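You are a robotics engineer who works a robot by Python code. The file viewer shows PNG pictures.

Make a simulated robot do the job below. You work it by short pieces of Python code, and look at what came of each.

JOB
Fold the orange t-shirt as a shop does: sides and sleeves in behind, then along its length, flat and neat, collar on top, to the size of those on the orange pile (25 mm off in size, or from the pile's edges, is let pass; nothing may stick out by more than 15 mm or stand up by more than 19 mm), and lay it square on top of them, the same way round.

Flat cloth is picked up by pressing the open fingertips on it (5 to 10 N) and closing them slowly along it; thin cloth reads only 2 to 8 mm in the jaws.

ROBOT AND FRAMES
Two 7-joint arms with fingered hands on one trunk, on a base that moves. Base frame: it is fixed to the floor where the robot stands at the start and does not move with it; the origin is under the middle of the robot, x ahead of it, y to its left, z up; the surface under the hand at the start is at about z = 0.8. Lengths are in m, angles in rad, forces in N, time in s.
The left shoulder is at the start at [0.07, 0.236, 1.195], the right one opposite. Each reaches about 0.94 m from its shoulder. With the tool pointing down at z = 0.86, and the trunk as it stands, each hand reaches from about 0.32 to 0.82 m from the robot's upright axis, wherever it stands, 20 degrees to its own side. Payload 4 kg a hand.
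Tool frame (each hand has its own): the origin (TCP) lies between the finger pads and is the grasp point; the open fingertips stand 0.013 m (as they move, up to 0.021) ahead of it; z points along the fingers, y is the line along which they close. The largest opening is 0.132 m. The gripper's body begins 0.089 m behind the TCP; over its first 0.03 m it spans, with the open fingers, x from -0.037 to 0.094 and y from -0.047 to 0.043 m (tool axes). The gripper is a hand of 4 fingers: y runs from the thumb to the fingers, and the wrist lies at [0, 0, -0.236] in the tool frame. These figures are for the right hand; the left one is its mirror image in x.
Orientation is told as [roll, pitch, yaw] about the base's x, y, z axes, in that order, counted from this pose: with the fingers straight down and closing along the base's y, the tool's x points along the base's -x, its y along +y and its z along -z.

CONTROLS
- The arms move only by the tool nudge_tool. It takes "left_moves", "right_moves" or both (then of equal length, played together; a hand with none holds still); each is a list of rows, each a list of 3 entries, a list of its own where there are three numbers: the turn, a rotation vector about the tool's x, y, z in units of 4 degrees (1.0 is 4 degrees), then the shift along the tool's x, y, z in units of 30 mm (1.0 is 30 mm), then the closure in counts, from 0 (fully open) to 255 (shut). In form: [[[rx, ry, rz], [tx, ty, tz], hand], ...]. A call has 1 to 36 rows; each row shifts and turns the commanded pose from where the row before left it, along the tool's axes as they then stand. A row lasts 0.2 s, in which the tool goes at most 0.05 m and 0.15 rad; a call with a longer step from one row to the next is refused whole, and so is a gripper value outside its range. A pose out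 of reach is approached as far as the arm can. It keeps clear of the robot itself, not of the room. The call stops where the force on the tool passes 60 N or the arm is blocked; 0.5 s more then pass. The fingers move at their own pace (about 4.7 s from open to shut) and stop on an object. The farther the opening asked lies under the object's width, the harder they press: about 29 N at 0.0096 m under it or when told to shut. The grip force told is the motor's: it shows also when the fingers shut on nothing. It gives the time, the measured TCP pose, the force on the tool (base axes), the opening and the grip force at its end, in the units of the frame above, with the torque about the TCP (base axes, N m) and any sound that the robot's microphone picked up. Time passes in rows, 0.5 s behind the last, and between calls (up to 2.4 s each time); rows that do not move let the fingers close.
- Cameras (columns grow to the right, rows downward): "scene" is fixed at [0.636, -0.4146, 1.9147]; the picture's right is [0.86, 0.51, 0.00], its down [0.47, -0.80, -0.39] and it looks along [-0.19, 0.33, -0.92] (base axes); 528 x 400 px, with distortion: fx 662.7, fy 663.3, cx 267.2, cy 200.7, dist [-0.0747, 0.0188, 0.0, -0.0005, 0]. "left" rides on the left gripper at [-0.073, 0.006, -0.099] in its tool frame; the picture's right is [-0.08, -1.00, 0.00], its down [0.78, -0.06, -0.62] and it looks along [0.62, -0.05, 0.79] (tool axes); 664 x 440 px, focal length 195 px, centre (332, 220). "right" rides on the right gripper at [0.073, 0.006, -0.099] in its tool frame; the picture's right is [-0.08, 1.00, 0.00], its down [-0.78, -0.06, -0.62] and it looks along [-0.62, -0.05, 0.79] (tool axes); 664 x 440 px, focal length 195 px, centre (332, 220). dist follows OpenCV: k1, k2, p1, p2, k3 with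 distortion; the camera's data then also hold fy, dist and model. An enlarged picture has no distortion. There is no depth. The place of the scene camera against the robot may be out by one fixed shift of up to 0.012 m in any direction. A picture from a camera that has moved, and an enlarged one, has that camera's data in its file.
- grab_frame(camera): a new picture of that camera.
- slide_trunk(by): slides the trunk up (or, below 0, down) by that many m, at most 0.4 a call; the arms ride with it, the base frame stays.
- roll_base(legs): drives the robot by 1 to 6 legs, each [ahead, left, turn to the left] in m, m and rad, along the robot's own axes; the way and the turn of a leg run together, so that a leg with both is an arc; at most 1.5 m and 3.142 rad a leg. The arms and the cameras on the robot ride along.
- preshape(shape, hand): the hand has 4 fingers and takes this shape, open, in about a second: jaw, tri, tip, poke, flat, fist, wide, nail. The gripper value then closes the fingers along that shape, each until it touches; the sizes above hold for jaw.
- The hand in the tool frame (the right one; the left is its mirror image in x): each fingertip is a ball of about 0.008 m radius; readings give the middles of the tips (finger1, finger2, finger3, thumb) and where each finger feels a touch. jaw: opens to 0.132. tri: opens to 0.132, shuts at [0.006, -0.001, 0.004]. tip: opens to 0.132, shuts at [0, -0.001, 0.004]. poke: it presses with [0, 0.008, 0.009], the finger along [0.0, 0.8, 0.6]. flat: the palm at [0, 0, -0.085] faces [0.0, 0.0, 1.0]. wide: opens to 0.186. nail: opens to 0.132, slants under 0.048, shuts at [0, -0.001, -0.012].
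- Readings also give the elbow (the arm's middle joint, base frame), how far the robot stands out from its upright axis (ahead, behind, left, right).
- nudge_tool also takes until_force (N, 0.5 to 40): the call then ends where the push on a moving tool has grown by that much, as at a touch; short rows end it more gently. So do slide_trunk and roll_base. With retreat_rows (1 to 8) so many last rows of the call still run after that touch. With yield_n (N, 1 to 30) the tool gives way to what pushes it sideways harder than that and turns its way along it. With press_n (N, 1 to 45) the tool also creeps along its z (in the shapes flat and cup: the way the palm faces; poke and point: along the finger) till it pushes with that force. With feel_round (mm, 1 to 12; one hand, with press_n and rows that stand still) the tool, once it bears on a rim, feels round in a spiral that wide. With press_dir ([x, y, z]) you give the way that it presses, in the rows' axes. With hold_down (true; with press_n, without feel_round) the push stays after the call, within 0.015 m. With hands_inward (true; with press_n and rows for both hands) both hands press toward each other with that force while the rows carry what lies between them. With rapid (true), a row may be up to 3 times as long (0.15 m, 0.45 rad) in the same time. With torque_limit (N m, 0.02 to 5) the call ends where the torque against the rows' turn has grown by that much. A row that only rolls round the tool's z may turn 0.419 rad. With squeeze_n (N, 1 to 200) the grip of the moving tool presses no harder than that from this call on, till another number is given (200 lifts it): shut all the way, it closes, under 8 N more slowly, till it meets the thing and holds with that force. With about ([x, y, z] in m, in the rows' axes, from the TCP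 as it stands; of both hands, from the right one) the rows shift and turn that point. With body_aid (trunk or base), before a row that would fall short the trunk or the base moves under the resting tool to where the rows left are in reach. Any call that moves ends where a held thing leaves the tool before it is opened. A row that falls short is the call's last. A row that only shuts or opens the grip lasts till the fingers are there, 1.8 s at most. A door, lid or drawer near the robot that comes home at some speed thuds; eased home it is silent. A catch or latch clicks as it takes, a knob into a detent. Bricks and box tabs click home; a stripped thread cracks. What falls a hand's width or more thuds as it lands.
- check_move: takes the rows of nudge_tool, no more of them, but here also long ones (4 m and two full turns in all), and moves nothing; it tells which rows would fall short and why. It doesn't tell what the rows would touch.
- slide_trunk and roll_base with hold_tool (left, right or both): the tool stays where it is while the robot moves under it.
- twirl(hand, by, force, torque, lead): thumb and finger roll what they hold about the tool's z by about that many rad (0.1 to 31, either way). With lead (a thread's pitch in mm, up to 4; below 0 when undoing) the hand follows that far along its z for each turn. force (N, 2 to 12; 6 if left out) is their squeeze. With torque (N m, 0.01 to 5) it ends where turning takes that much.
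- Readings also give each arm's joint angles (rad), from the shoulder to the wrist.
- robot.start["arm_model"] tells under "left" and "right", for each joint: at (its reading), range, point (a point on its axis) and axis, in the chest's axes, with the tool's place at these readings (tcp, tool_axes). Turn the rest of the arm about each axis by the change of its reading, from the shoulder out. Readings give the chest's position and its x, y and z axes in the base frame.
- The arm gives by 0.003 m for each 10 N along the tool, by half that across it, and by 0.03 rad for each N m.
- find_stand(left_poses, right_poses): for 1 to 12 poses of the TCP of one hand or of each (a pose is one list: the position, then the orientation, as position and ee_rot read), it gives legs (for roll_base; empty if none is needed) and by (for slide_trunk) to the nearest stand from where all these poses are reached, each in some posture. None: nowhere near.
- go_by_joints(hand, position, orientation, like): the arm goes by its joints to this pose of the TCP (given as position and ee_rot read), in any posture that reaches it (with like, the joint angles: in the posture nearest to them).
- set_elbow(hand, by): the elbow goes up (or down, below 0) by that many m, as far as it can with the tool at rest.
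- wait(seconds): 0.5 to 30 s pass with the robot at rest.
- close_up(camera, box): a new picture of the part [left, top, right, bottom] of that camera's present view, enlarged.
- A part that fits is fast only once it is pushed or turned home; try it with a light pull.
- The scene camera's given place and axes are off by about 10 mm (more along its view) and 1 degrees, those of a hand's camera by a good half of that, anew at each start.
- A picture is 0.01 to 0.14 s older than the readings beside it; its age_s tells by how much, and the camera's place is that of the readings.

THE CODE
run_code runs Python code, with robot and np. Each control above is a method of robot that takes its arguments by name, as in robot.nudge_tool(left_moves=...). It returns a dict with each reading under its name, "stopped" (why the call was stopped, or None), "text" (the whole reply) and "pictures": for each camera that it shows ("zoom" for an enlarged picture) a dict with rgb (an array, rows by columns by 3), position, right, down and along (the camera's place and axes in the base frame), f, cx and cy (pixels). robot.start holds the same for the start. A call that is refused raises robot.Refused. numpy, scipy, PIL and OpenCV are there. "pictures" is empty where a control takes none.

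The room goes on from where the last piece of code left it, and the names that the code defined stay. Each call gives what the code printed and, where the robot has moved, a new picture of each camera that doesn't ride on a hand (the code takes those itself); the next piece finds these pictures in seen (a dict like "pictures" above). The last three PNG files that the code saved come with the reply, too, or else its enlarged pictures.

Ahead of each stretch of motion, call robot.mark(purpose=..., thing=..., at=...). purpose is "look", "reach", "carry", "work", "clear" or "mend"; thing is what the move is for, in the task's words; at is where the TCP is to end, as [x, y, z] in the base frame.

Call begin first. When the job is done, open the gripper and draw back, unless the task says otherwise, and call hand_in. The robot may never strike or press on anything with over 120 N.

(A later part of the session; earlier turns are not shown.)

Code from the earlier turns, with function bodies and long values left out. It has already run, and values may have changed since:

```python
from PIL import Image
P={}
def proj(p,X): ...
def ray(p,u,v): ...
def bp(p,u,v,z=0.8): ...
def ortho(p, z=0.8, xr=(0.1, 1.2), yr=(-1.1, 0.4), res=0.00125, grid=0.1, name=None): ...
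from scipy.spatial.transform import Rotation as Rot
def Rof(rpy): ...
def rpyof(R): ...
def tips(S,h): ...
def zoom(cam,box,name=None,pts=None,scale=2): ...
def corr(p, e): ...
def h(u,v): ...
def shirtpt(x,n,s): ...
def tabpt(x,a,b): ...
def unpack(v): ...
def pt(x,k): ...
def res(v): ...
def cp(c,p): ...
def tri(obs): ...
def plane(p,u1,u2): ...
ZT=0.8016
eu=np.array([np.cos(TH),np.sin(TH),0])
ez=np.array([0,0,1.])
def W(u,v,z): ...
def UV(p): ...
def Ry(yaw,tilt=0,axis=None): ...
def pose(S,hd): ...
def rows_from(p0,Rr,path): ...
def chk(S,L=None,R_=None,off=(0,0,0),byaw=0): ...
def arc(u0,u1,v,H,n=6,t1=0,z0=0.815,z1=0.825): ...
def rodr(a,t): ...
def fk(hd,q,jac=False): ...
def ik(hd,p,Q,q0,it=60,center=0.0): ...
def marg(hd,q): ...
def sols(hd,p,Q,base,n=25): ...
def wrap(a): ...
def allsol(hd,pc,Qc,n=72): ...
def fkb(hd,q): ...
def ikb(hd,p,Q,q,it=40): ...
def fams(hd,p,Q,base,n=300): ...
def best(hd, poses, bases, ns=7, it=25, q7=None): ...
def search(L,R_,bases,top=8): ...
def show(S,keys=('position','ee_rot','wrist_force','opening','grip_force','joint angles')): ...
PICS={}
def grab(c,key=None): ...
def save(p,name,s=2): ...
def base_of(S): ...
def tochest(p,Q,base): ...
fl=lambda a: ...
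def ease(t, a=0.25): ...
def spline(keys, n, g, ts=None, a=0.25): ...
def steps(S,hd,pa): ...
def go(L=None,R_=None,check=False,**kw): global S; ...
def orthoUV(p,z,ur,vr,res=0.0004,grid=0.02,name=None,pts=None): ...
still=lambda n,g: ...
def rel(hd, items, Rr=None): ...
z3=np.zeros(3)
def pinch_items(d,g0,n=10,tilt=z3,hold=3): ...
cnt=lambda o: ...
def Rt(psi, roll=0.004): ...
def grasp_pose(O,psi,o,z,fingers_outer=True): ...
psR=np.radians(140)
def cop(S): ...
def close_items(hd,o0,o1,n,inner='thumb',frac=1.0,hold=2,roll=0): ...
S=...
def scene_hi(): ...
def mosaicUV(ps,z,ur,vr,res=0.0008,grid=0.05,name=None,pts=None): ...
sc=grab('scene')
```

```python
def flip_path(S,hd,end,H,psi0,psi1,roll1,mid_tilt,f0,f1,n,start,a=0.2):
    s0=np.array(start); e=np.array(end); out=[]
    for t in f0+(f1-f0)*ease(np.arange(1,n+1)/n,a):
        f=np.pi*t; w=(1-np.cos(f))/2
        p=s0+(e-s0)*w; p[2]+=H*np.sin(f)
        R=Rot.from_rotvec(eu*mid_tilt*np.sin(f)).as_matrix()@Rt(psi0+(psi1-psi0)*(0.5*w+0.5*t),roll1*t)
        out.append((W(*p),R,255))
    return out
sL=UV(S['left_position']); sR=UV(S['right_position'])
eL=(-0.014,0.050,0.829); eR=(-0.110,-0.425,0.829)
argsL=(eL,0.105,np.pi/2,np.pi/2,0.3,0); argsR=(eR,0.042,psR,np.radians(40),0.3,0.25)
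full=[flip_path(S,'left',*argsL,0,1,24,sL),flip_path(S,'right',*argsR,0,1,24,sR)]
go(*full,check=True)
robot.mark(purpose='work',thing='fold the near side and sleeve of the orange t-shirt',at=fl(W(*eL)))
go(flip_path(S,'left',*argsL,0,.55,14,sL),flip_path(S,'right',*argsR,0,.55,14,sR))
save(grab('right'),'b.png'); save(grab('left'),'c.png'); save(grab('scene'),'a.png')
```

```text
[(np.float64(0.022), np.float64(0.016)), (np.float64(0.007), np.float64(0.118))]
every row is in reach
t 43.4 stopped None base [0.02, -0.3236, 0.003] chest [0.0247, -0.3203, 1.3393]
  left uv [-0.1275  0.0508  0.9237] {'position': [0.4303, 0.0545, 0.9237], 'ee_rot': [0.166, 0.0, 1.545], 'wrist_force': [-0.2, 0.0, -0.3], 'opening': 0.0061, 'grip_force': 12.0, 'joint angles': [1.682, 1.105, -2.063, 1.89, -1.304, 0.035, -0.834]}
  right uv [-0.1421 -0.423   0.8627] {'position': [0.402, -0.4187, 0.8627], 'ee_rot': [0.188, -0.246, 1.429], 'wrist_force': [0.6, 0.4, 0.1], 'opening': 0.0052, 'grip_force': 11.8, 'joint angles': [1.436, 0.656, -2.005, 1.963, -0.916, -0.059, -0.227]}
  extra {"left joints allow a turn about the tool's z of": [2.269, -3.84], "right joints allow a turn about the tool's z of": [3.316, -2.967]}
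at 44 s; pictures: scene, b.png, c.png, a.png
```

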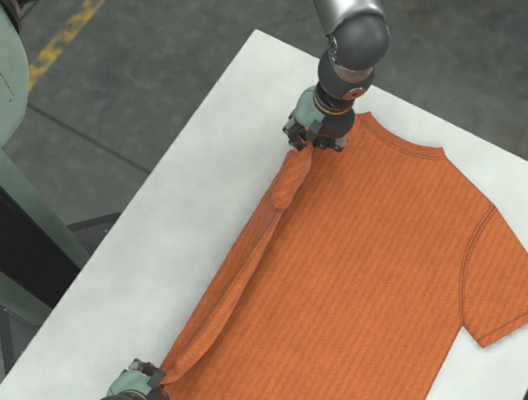

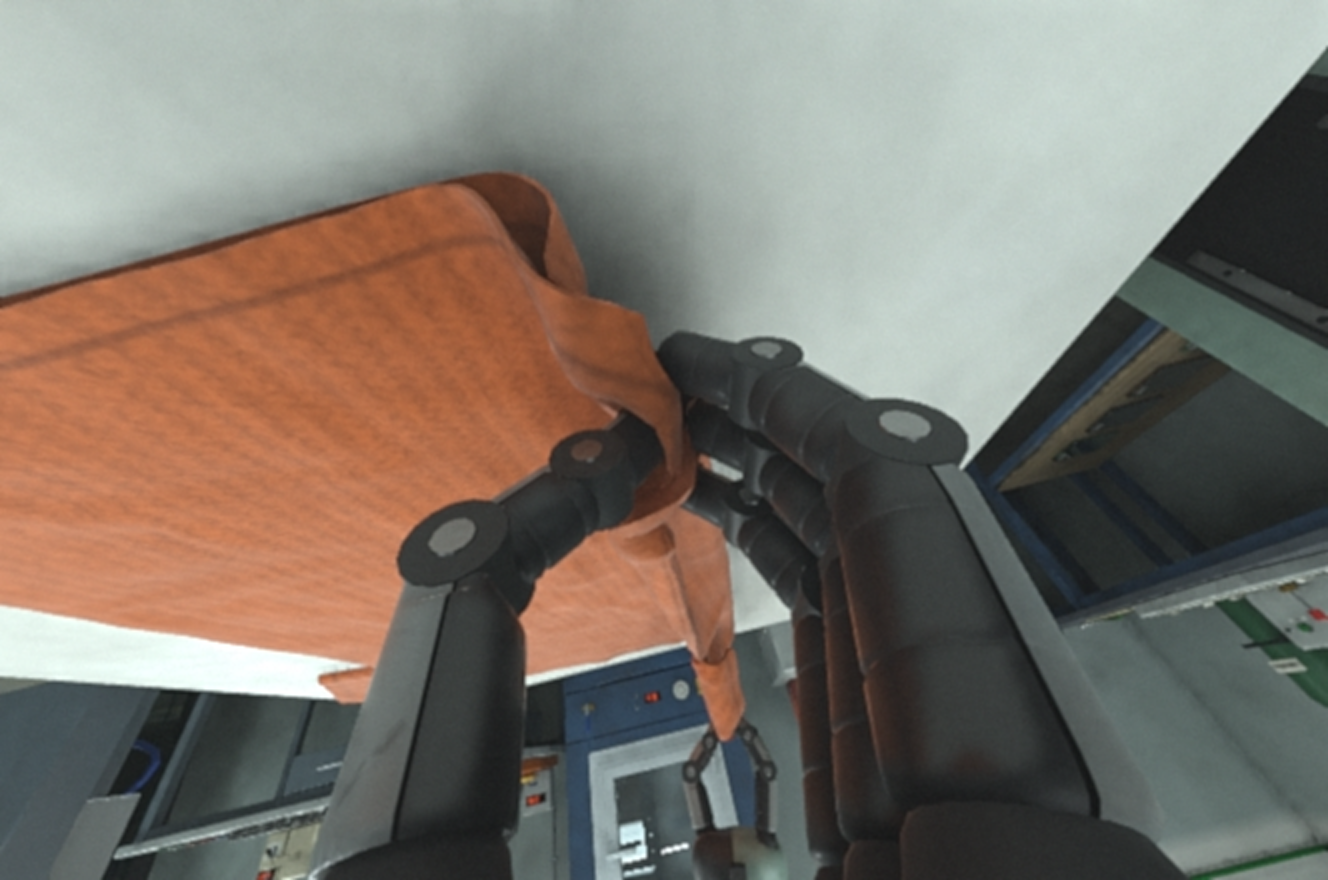

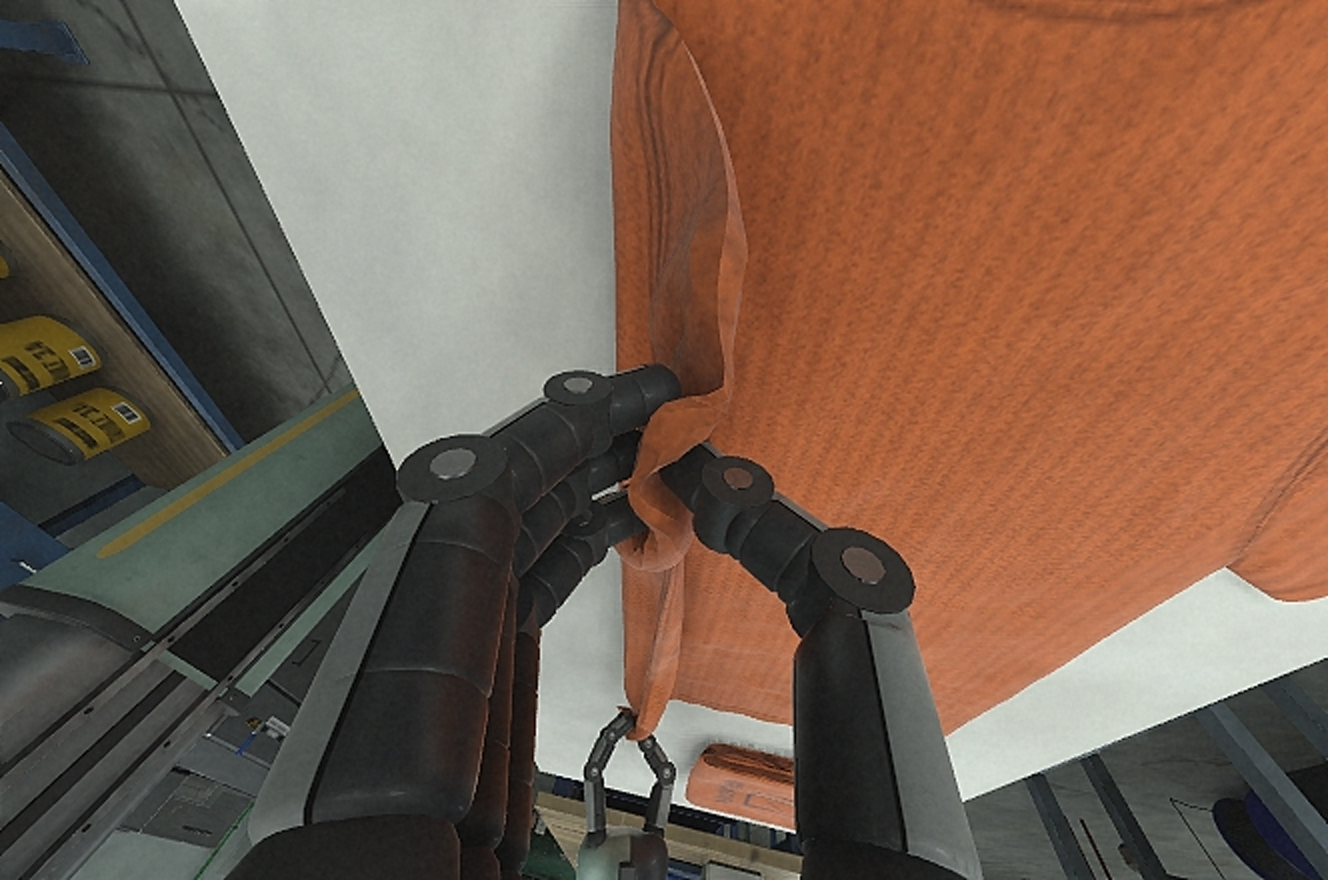

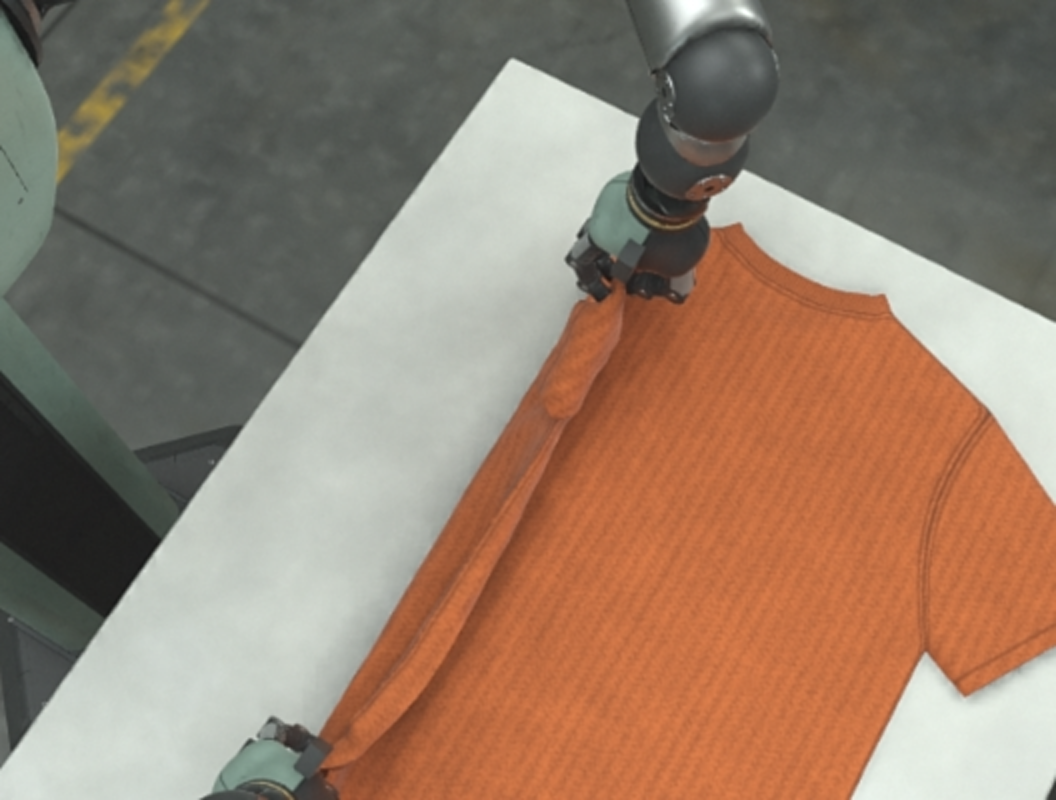

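```python
go(flip_path(S,'left',*argsL,.55,1,13,sL),flip_path(S,'right',*argsR,.55,1,13,sR))
save(grab('right'),'b.png'); save(grab('left'),'c.png')
_=mosaicUV([grab('scene')]+scene_hi(),ZT+.004,(-.3,.42),(-.56,.32),name='a.png')
```

```text
t 47.7 stopped None base [0.02, -0.3236, 0.003] chest [0.0254, -0.3207, 1.3393]
  left uv [-0.0138  0.0499  0.829 ] {'position': [0.5439, 0.0503, 0.829], 'ee_rot': [0.299, 0.002, 1.538], 'wrist_force': [-0.1, -0.1, -0.2], 'opening': 0.0023, 'grip_force': 11.8, 'joint angles': [1.428, 0.593, -2.11, 1.019, -1.244, 0.333, -1.154]}
  right uv [-0.1096 -0.4254  0.8285] {'position': [0.4344, -0.4221, 0.8285], 'ee_rot': [0.302, -0.004, 0.674], 'wrist_force': [0.3, 0.8, 0.2], 'opening': 0.0052, 'grip_force': 12.3, 'joint angles': [1.314, 0.595, -1.899, 1.747, -1.002, -0.021, 0.428]}
  extra {"left joints allow a turn about the tool's z of": [2.094, -4.189], "right joints allow a turn about the tool's z of": [2.618, -3.665]}
at 48 s; pictures: scene, b.png, c.png, a.png
```

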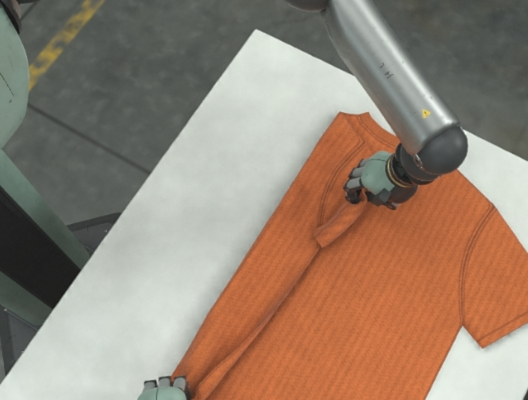

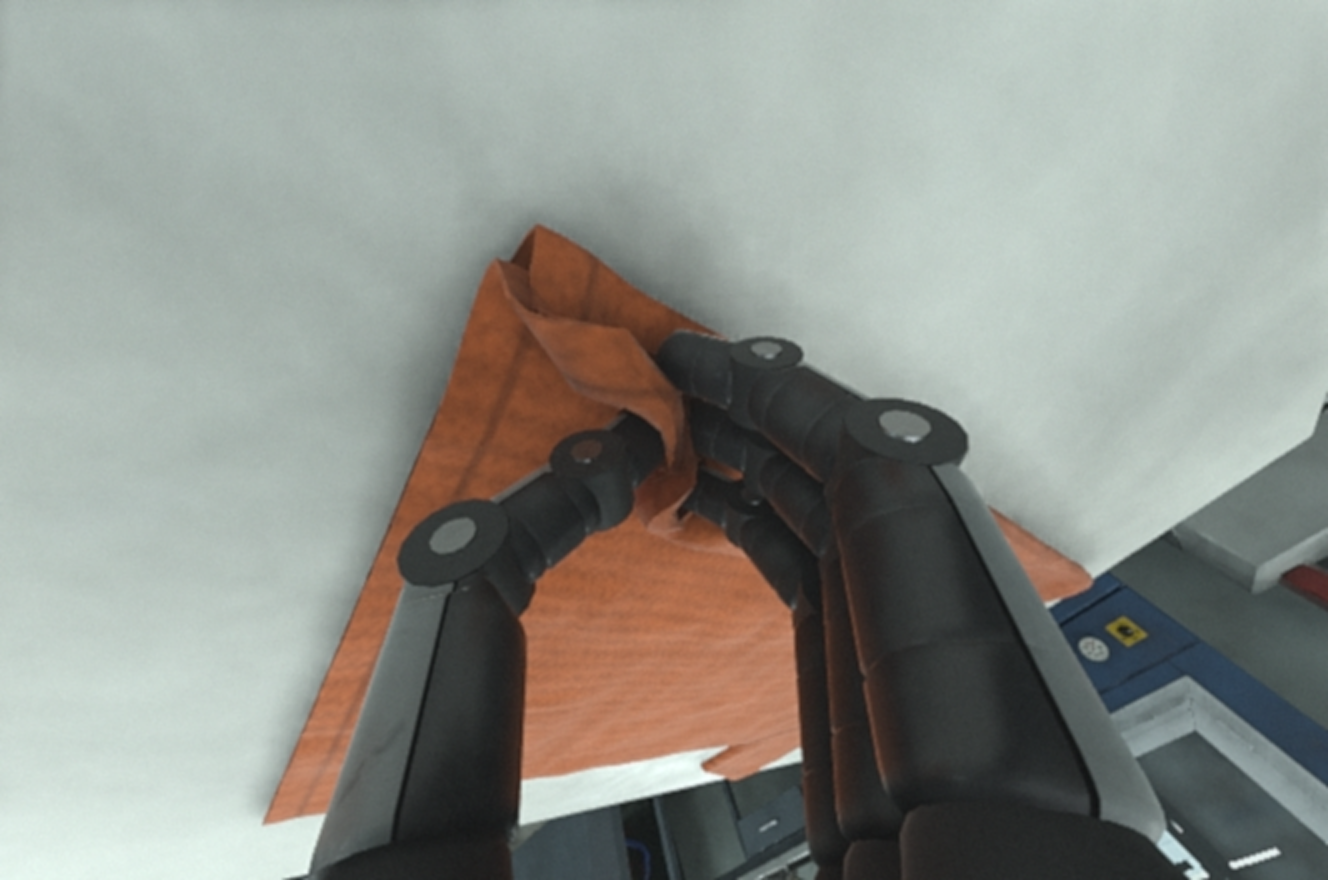

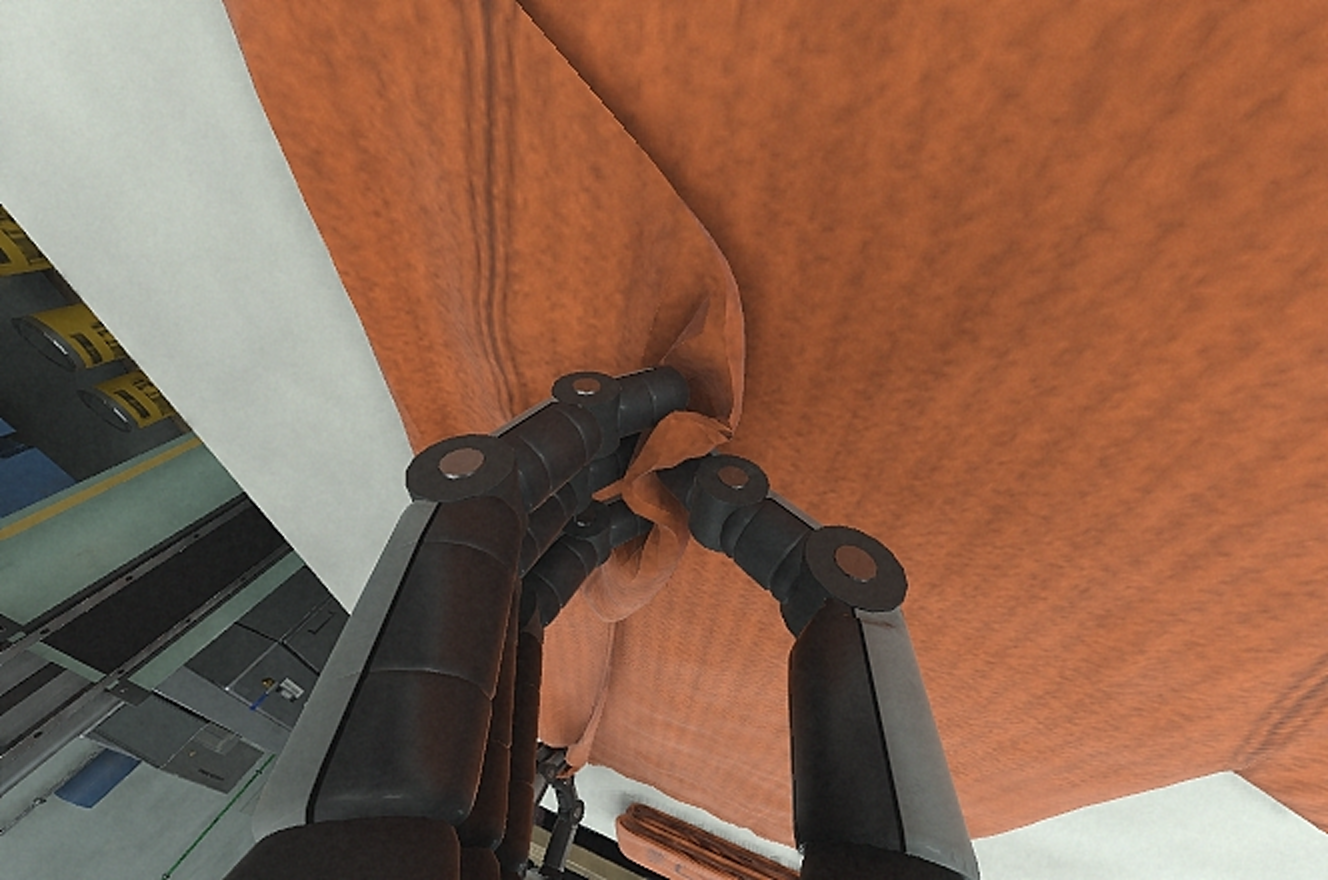

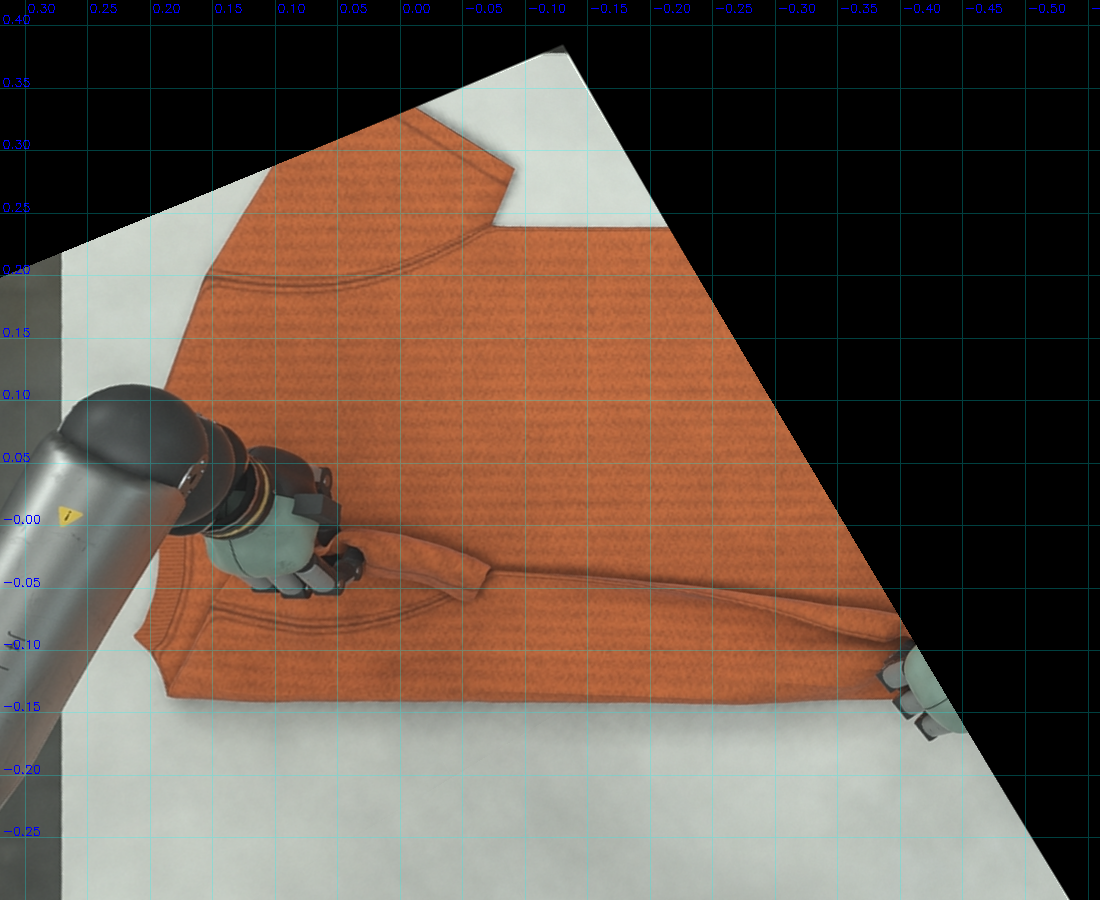

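```python
pL,RL=pose(S,'left'); pR,RR=pose(S,'right')
robot.mark(purpose='clear',thing='near side and sleeve of the orange t-shirt',at=fl(pL+eu*0.02+ez*0.07))
def relpath(p,R,offs,gs,Rs=None): return [(p+W(*o)-W(0,0,0),R if Rs is None else Rs[i],g) for i,(o,g) in enumerate(zip(offs,gs))]
offs=[(-.003,0,-.001),(-.007,0,-.003),(-.008,0,-.004),(-.008,0,-.004),(-.008,0,-.004),(-.008,0,-.003),(-.007,0,0),(-.005,0,.008),(-.002,0,.02),(.003,0,.035),(.009,0,.05),(.015,0,.062),(.02,0,.07)]
gs=[255,255,240,225,210,195,180,170,160,150,140,140,140]
go(relpath(pL,RL,offs,gs),relpath(pR,RR,offs,gs))
save(grab('right'),'b.png'); save(grab('left'),'c.png')
_=mosaicUV([grab('scene')]+scene_hi(),ZT+.004,(-.3,.42),(-.56,.32),name='a.png')
```

```text
t 51.6 stopped None base [0.02, -0.3236, 0.003] chest [0.0256, -0.3212, 1.3402]
  left uv [0.0063 0.0499 0.8986] {'position': [0.564, 0.0497, 0.8986], 'ee_rot': [0.298, 0.002, 1.539], 'wrist_force': [0.0, 0.3, -0.2], 'opening': 0.058, 'grip_force': 0.1, 'joint angles': [1.578, 0.593, -2.157, 1.063, -1.33, 0.41, -1.155]}
  right uv [-0.0898 -0.4247  0.8991] {'position': [0.4542, -0.4219, 0.8991], 'ee_rot': [0.3, -0.004, 0.672], 'wrist_force': [-0.1, 0.0, 0.2], 'opening': 0.058, 'grip_force': 0.0, 'joint angles': [1.443, 0.62, -1.843, 1.819, -1.108, 0.073, 0.501]}
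  extra {"left joints allow a turn about the tool's z of": [1.92, -4.189], "right joints allow a turn about the tool's z of": [2.618, -3.665]}
at 52 s; pictures: scene, b.png, c.png, a.png
```

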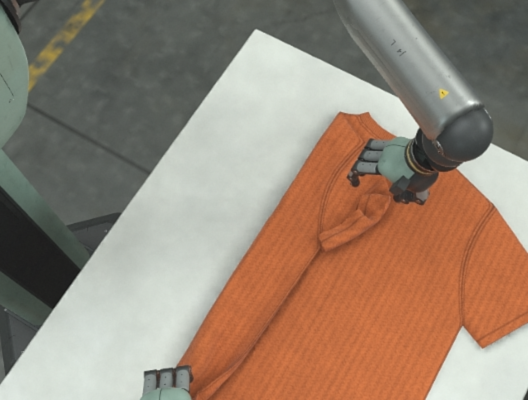

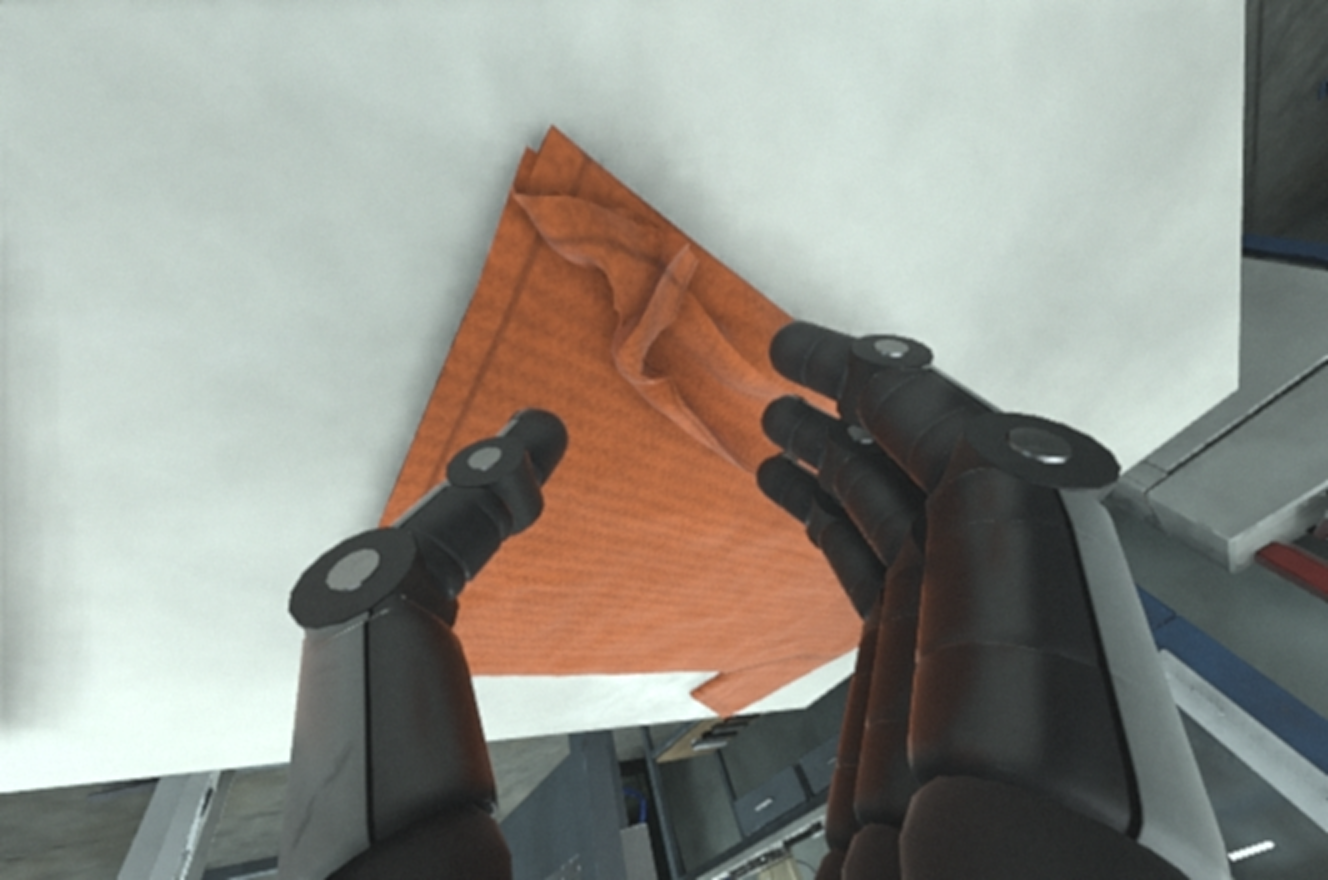

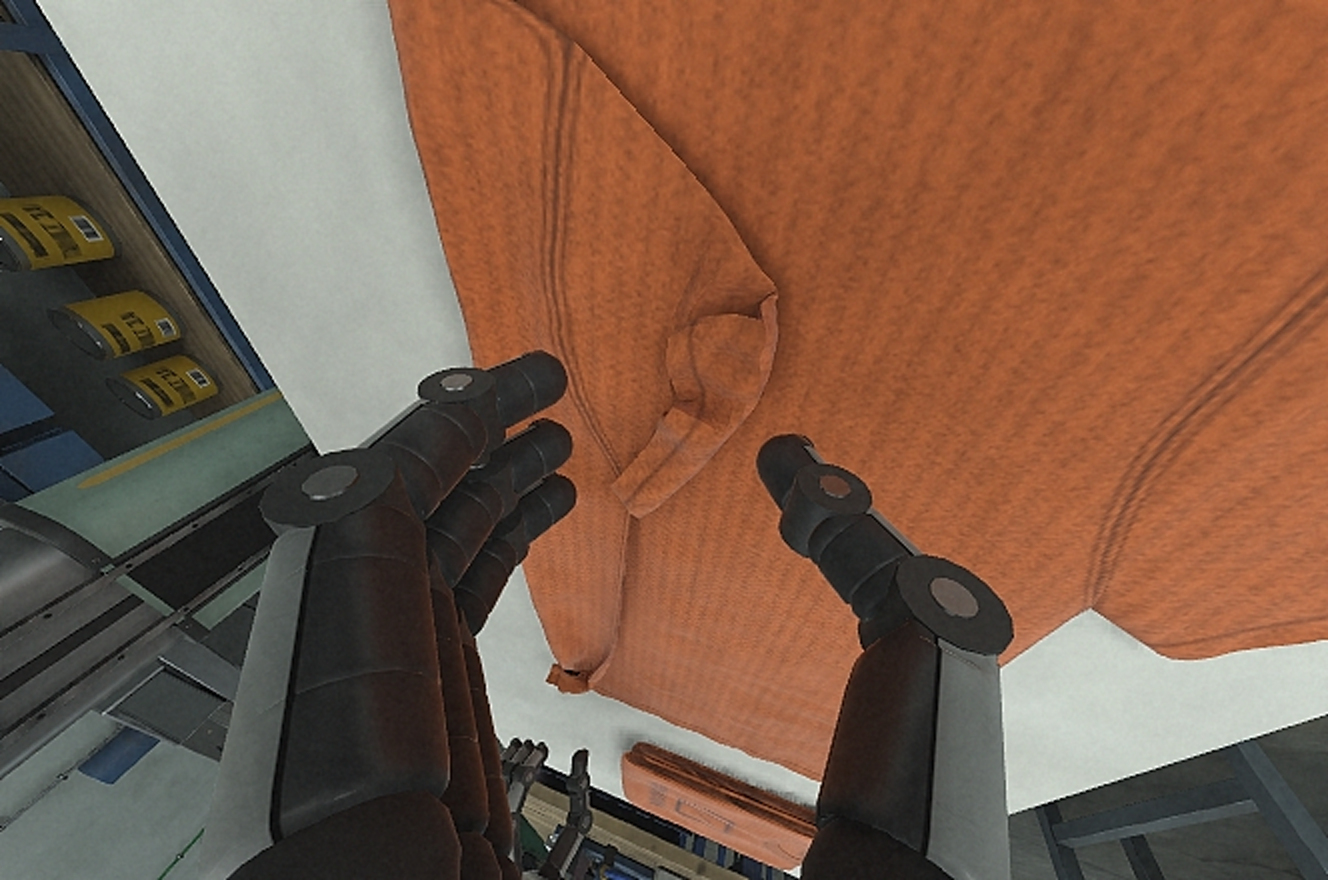

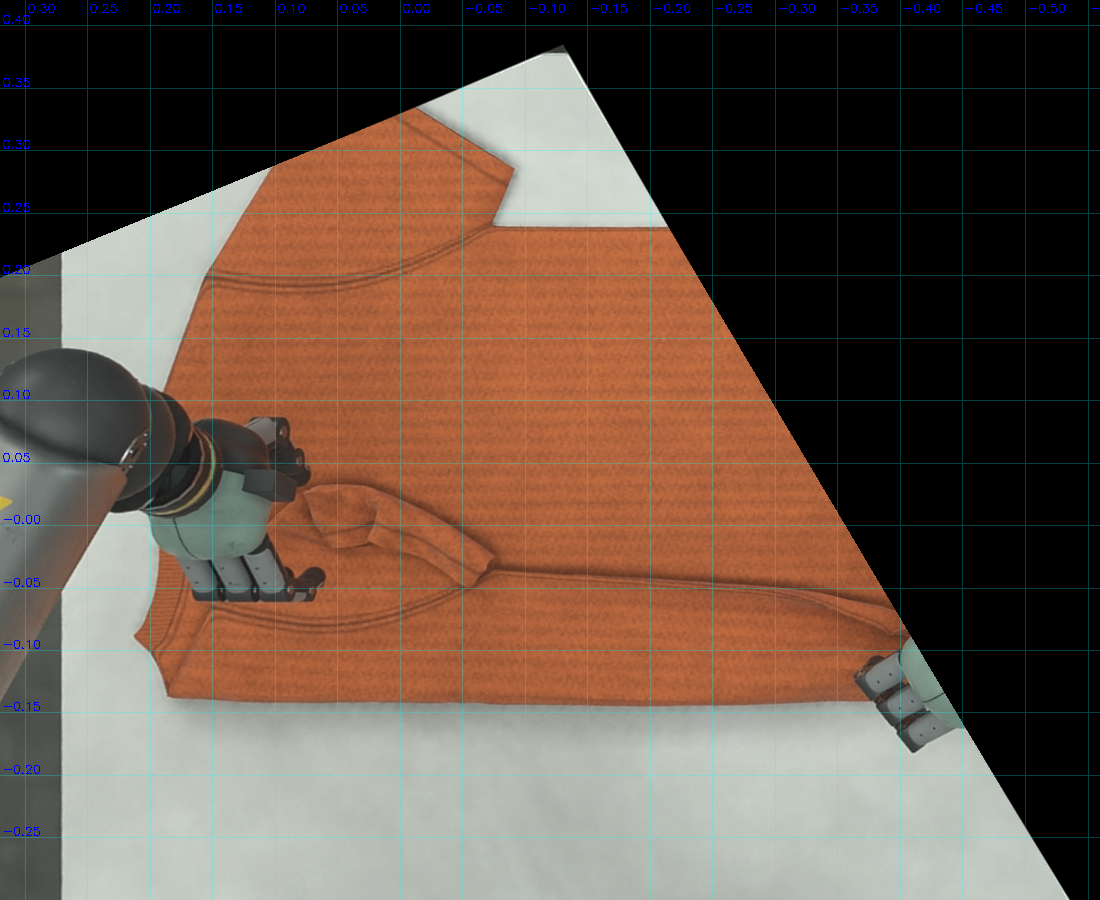

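```python
zr=cp('right',zoom('right',[230,50,430,250],'a.png')); zl=cp('left',zoom('left',[250,305,340,365],'b.png')); zl2=cp('left',zoom('left',[280,120,420,270],'c.png'))
zs=cp('scene',zoom('scene',[310,170,410,260]))
print(S['right_position'],zr['position'],zl['position'])
```

```text
[0.4542, -0.4219, 0.8991] [ 0.411  -0.4849  0.9875] [0.588  0.1278 0.9874]
at 52 s; pictures: a.png, b.png, c.png
```

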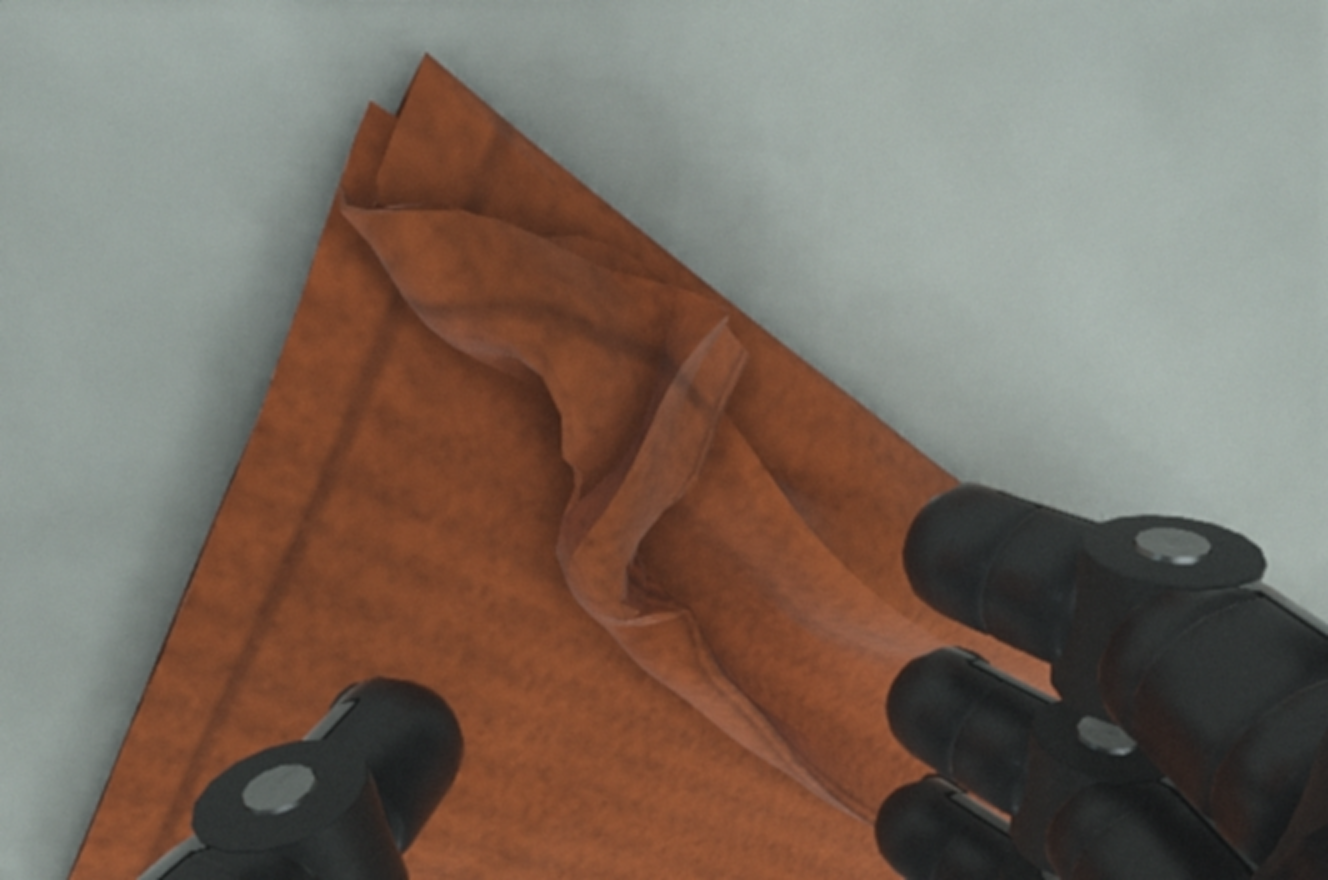

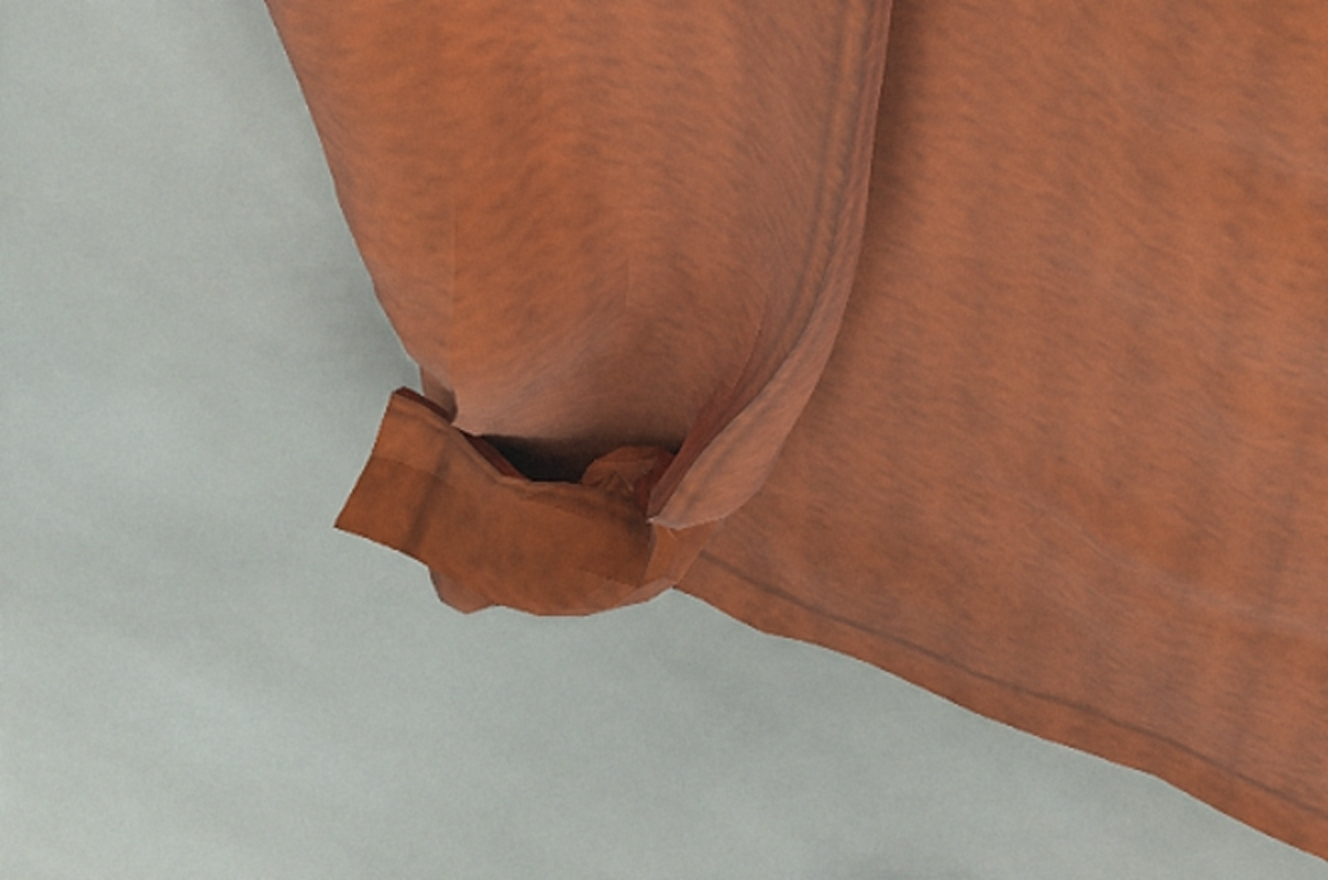

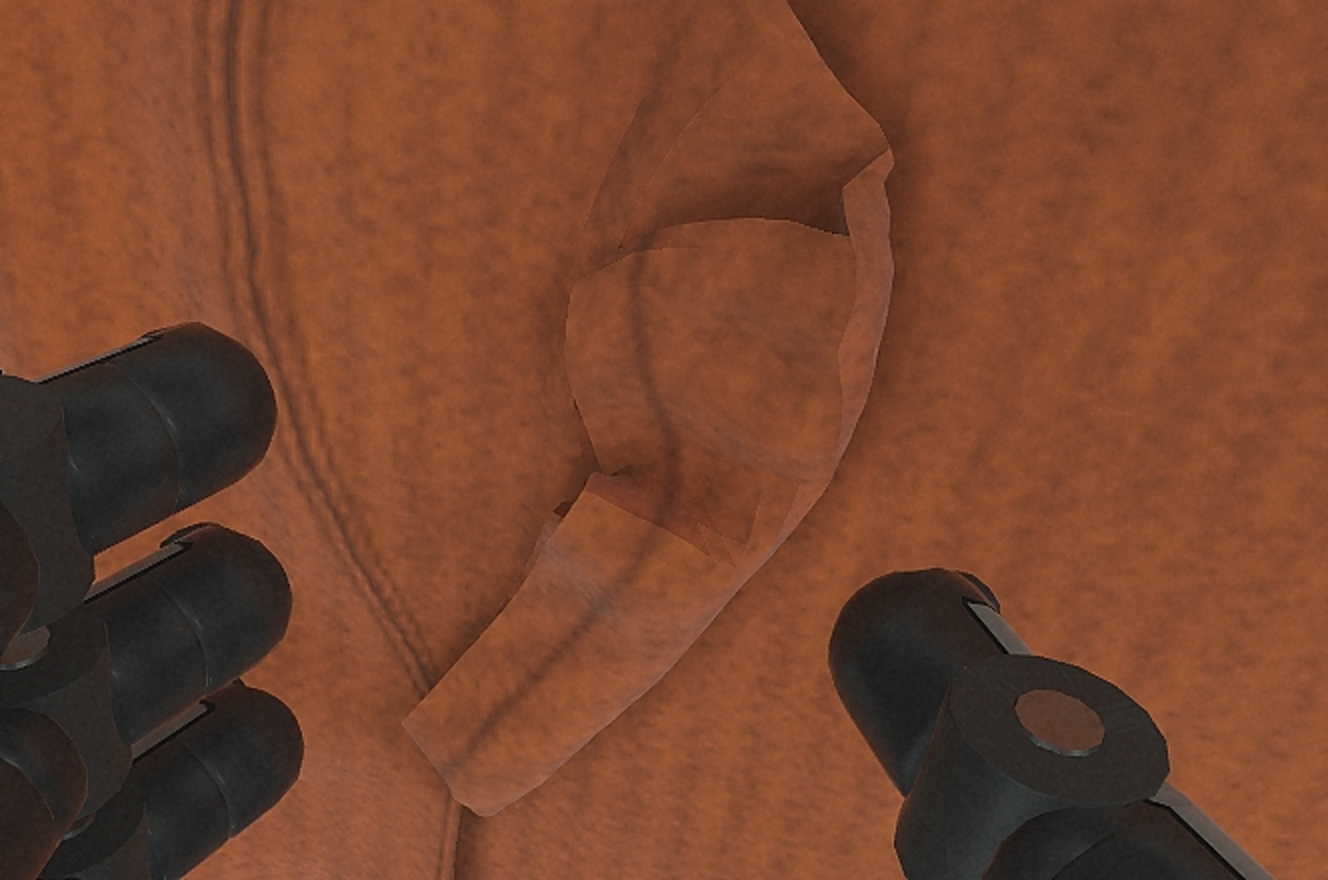

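```python
def tUV(o): X_,e=tri(o); return np.round(UV(X_),4),e
for n,a,b in[('tip hi',(727,317),(335,526)),('tip lo',(746,357),(400,388)),('tip lo/hi swap',(727,317),(400,388)),('swap2',(746,357),(335,526)),('edge kink',(615,623),(651,519)),('stitch hi',(680,380),(410,548)),('stitch lo',(718,410),(448,443))]:
    print(n,tUV([(zr,h(*a)),(zl,h(*b))]))
for n,a in[('fold corner',(427,54)),('base corner',(371,101)),('third',(344,205)),('fold far',(955,482))]: print(n,[np.round(UV(bp(zr,*h(*a),z=z)),3) for z in(.804,.812,.82)])
save(zs,'a.png')
orthoUV(zr,ZT+.008,(-.17,.02),(-.52,-.3),res=0.00025,name='b.png');
```

```text
tip hi (array([-0.1387, -0.4217,  0.8321]), [array([ 2.4, -2.1]), array([3. , 0.9])])
tip lo (array([-0.1353, -0.4061,  0.8141]), [array([ 1. , -0.9]), array([1.4, 0.4])])
tip lo/hi swap (array([-0.1383, -0.4134,  0.8117]), [array([-0.5,  0.5]), array([-0.7, -0.2])])
swap2 (array([-0.136 , -0.4151,  0.8339]), [array([ 3.8, -3.3]), array([4.9, 1.5])])
edge kink (array([-0.0796, -0.4009,  0.822 ]), [array([ 8., -9.]), array([12.9, 10.3])])
stitch hi (array([-0.1254, -0.4226,  0.8309]), [array([ 1.8, -1.7]), array([2.3, 0.9])])
stitch lo (array([-0.1238, -0.4073,  0.8189]), [array([ 0.5, -0.4]), array([0.7, 0.3])])
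fold corner [array([-0.142, -0.478,  0.804]), array([-0.142, -0.479,  0.812]), array([-0.141, -0.479,  0.82 ])]
base corner [array([-0.131, -0.483,  0.804]), array([-0.131, -0.483,  0.812]), array([-0.131, -0.483,  0.82 ])]
third [array([-0.115, -0.481,  0.804]), array([-0.116, -0.481,  0.812]), array([-0.117, -0.481,  0.82 ])]
fold far [array([-0.142, -0.334,  0.804]), array([-0.141, -0.34 ,  0.812]), array([-0.141, -0.347,  0.82 ])]
at 52 s; pictures: a.png, b.png
```

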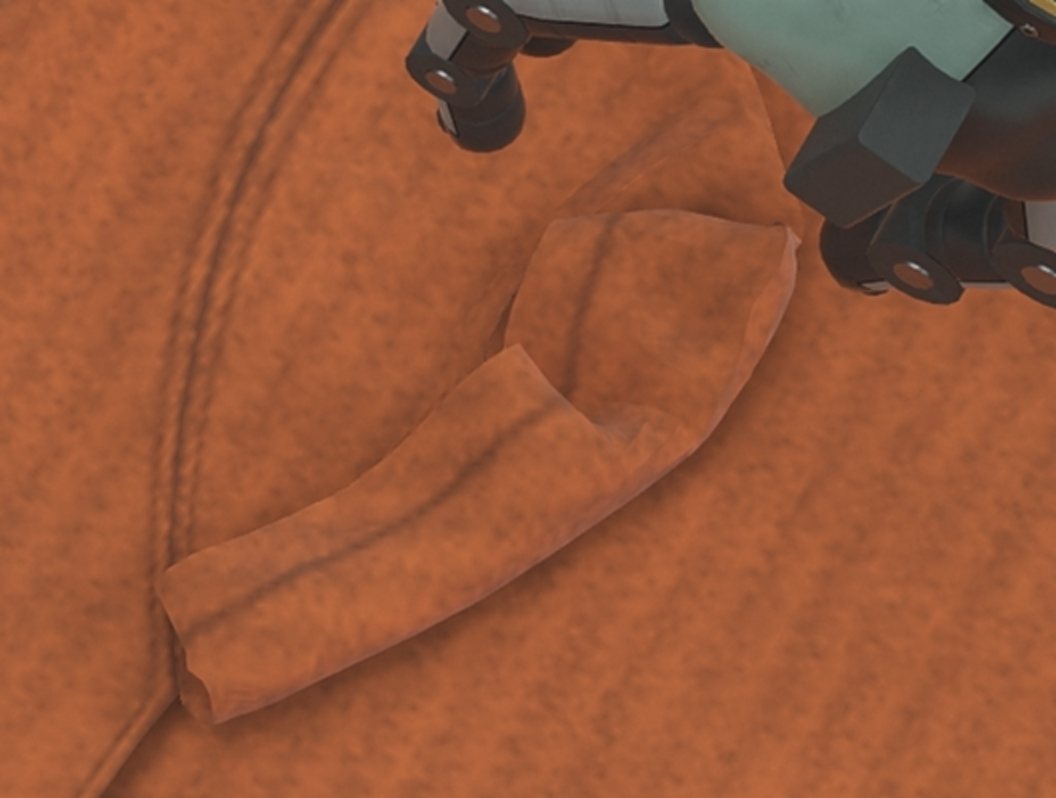

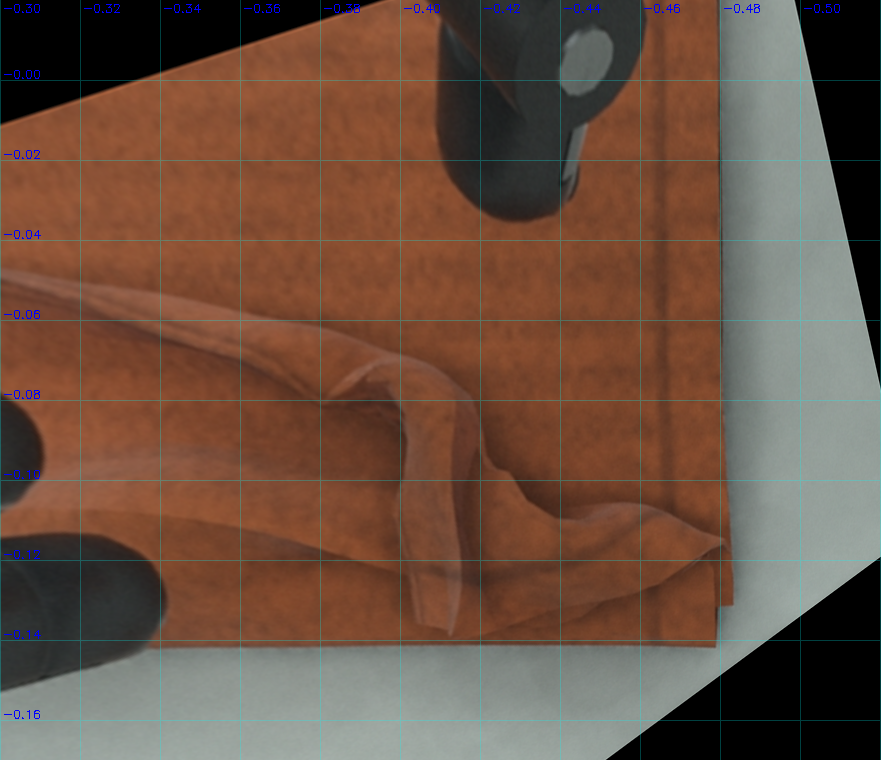

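```python
for n,a,b in[('pleat',(593,474),(517,345)),('ridge end',(889,150),(795,232)),('cuff corner',(403,720),(160,578)),('cuff fold end',(483,815),(213,723)),('tip',(572,285),(549,222)),('stitch top',(640,250),(612,216))]:
    print(n,tUV([(zl2,h(*a)),(zs,h(*b))]))
l0=cp('left',P['left']); lB=cp('left',PICS['lB'][1]); lA=cp('left',PICS['lA'][1])
print('cabinet corner',tri([(l0,h(168,254)),(lB,h(112,240))]),'wheel',tri([(l0,h(186,267)),(lB,h(128,253))]))
print('floor',bp(l0,*h(186,267),z=0.03),bp(lB,*h(128,253),z=0.03),bp(lB,*h(238,410),z=0.03))
ims=[ortho(p,z=0.0,xr=(-1.6,1.9),yr=(-1.0,2.5),res=0.006,grid=0.5) for p in(lB,l0,cp('scene',P['scene']),cp('right',PICS['r1'][1]))]
Image.fromarray(np.vstack([np.hstack(ims[:2]),np.hstack(ims[2:])])).save('a.png')
```

```text
pleat (array([-0.0098,  0.0204,  0.8202]), [array([1.4, 0.3]), array([-1. , -0.8])])
ridge end (array([0.0266, 0.0777, 0.8043]), [array([0.5, 0. ]), array([-0.3, -0.1])])
cuff corner (array([-0.0486, -0.0579,  0.8165]), [array([2.3, 0.7]), array([-2. , -1.9])])
cuff fold end (array([-0.0262, -0.0795,  0.8188]), [array([5.5, 1.5]), array([-5.3, -4.3])])
tip (array([-0.0179,  0.0508,  0.8125]), [array([2.6, 0.8]), array([-1.6, -1.5])])
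stitch top (array([-0.0074,  0.0587,  0.812 ]), [array([2.2, 0.6]), array([-1.4, -1.1])])
cabinet corner (array([0.2082, 1.4215, 0.0215]), [array([ 0. , -0.4]), array([0. , 0.4])]) wheel (array([0.1835, 1.3636, 0.0498]), [array([ 0. , -0.1]), array([-0. ,  0.1])])
floor [0.1764 1.3868 0.03  ] [0.1777 1.3886 0.03  ] [-0.4105  1.405   0.03  ]
at 52 s; pictures: a.png
```

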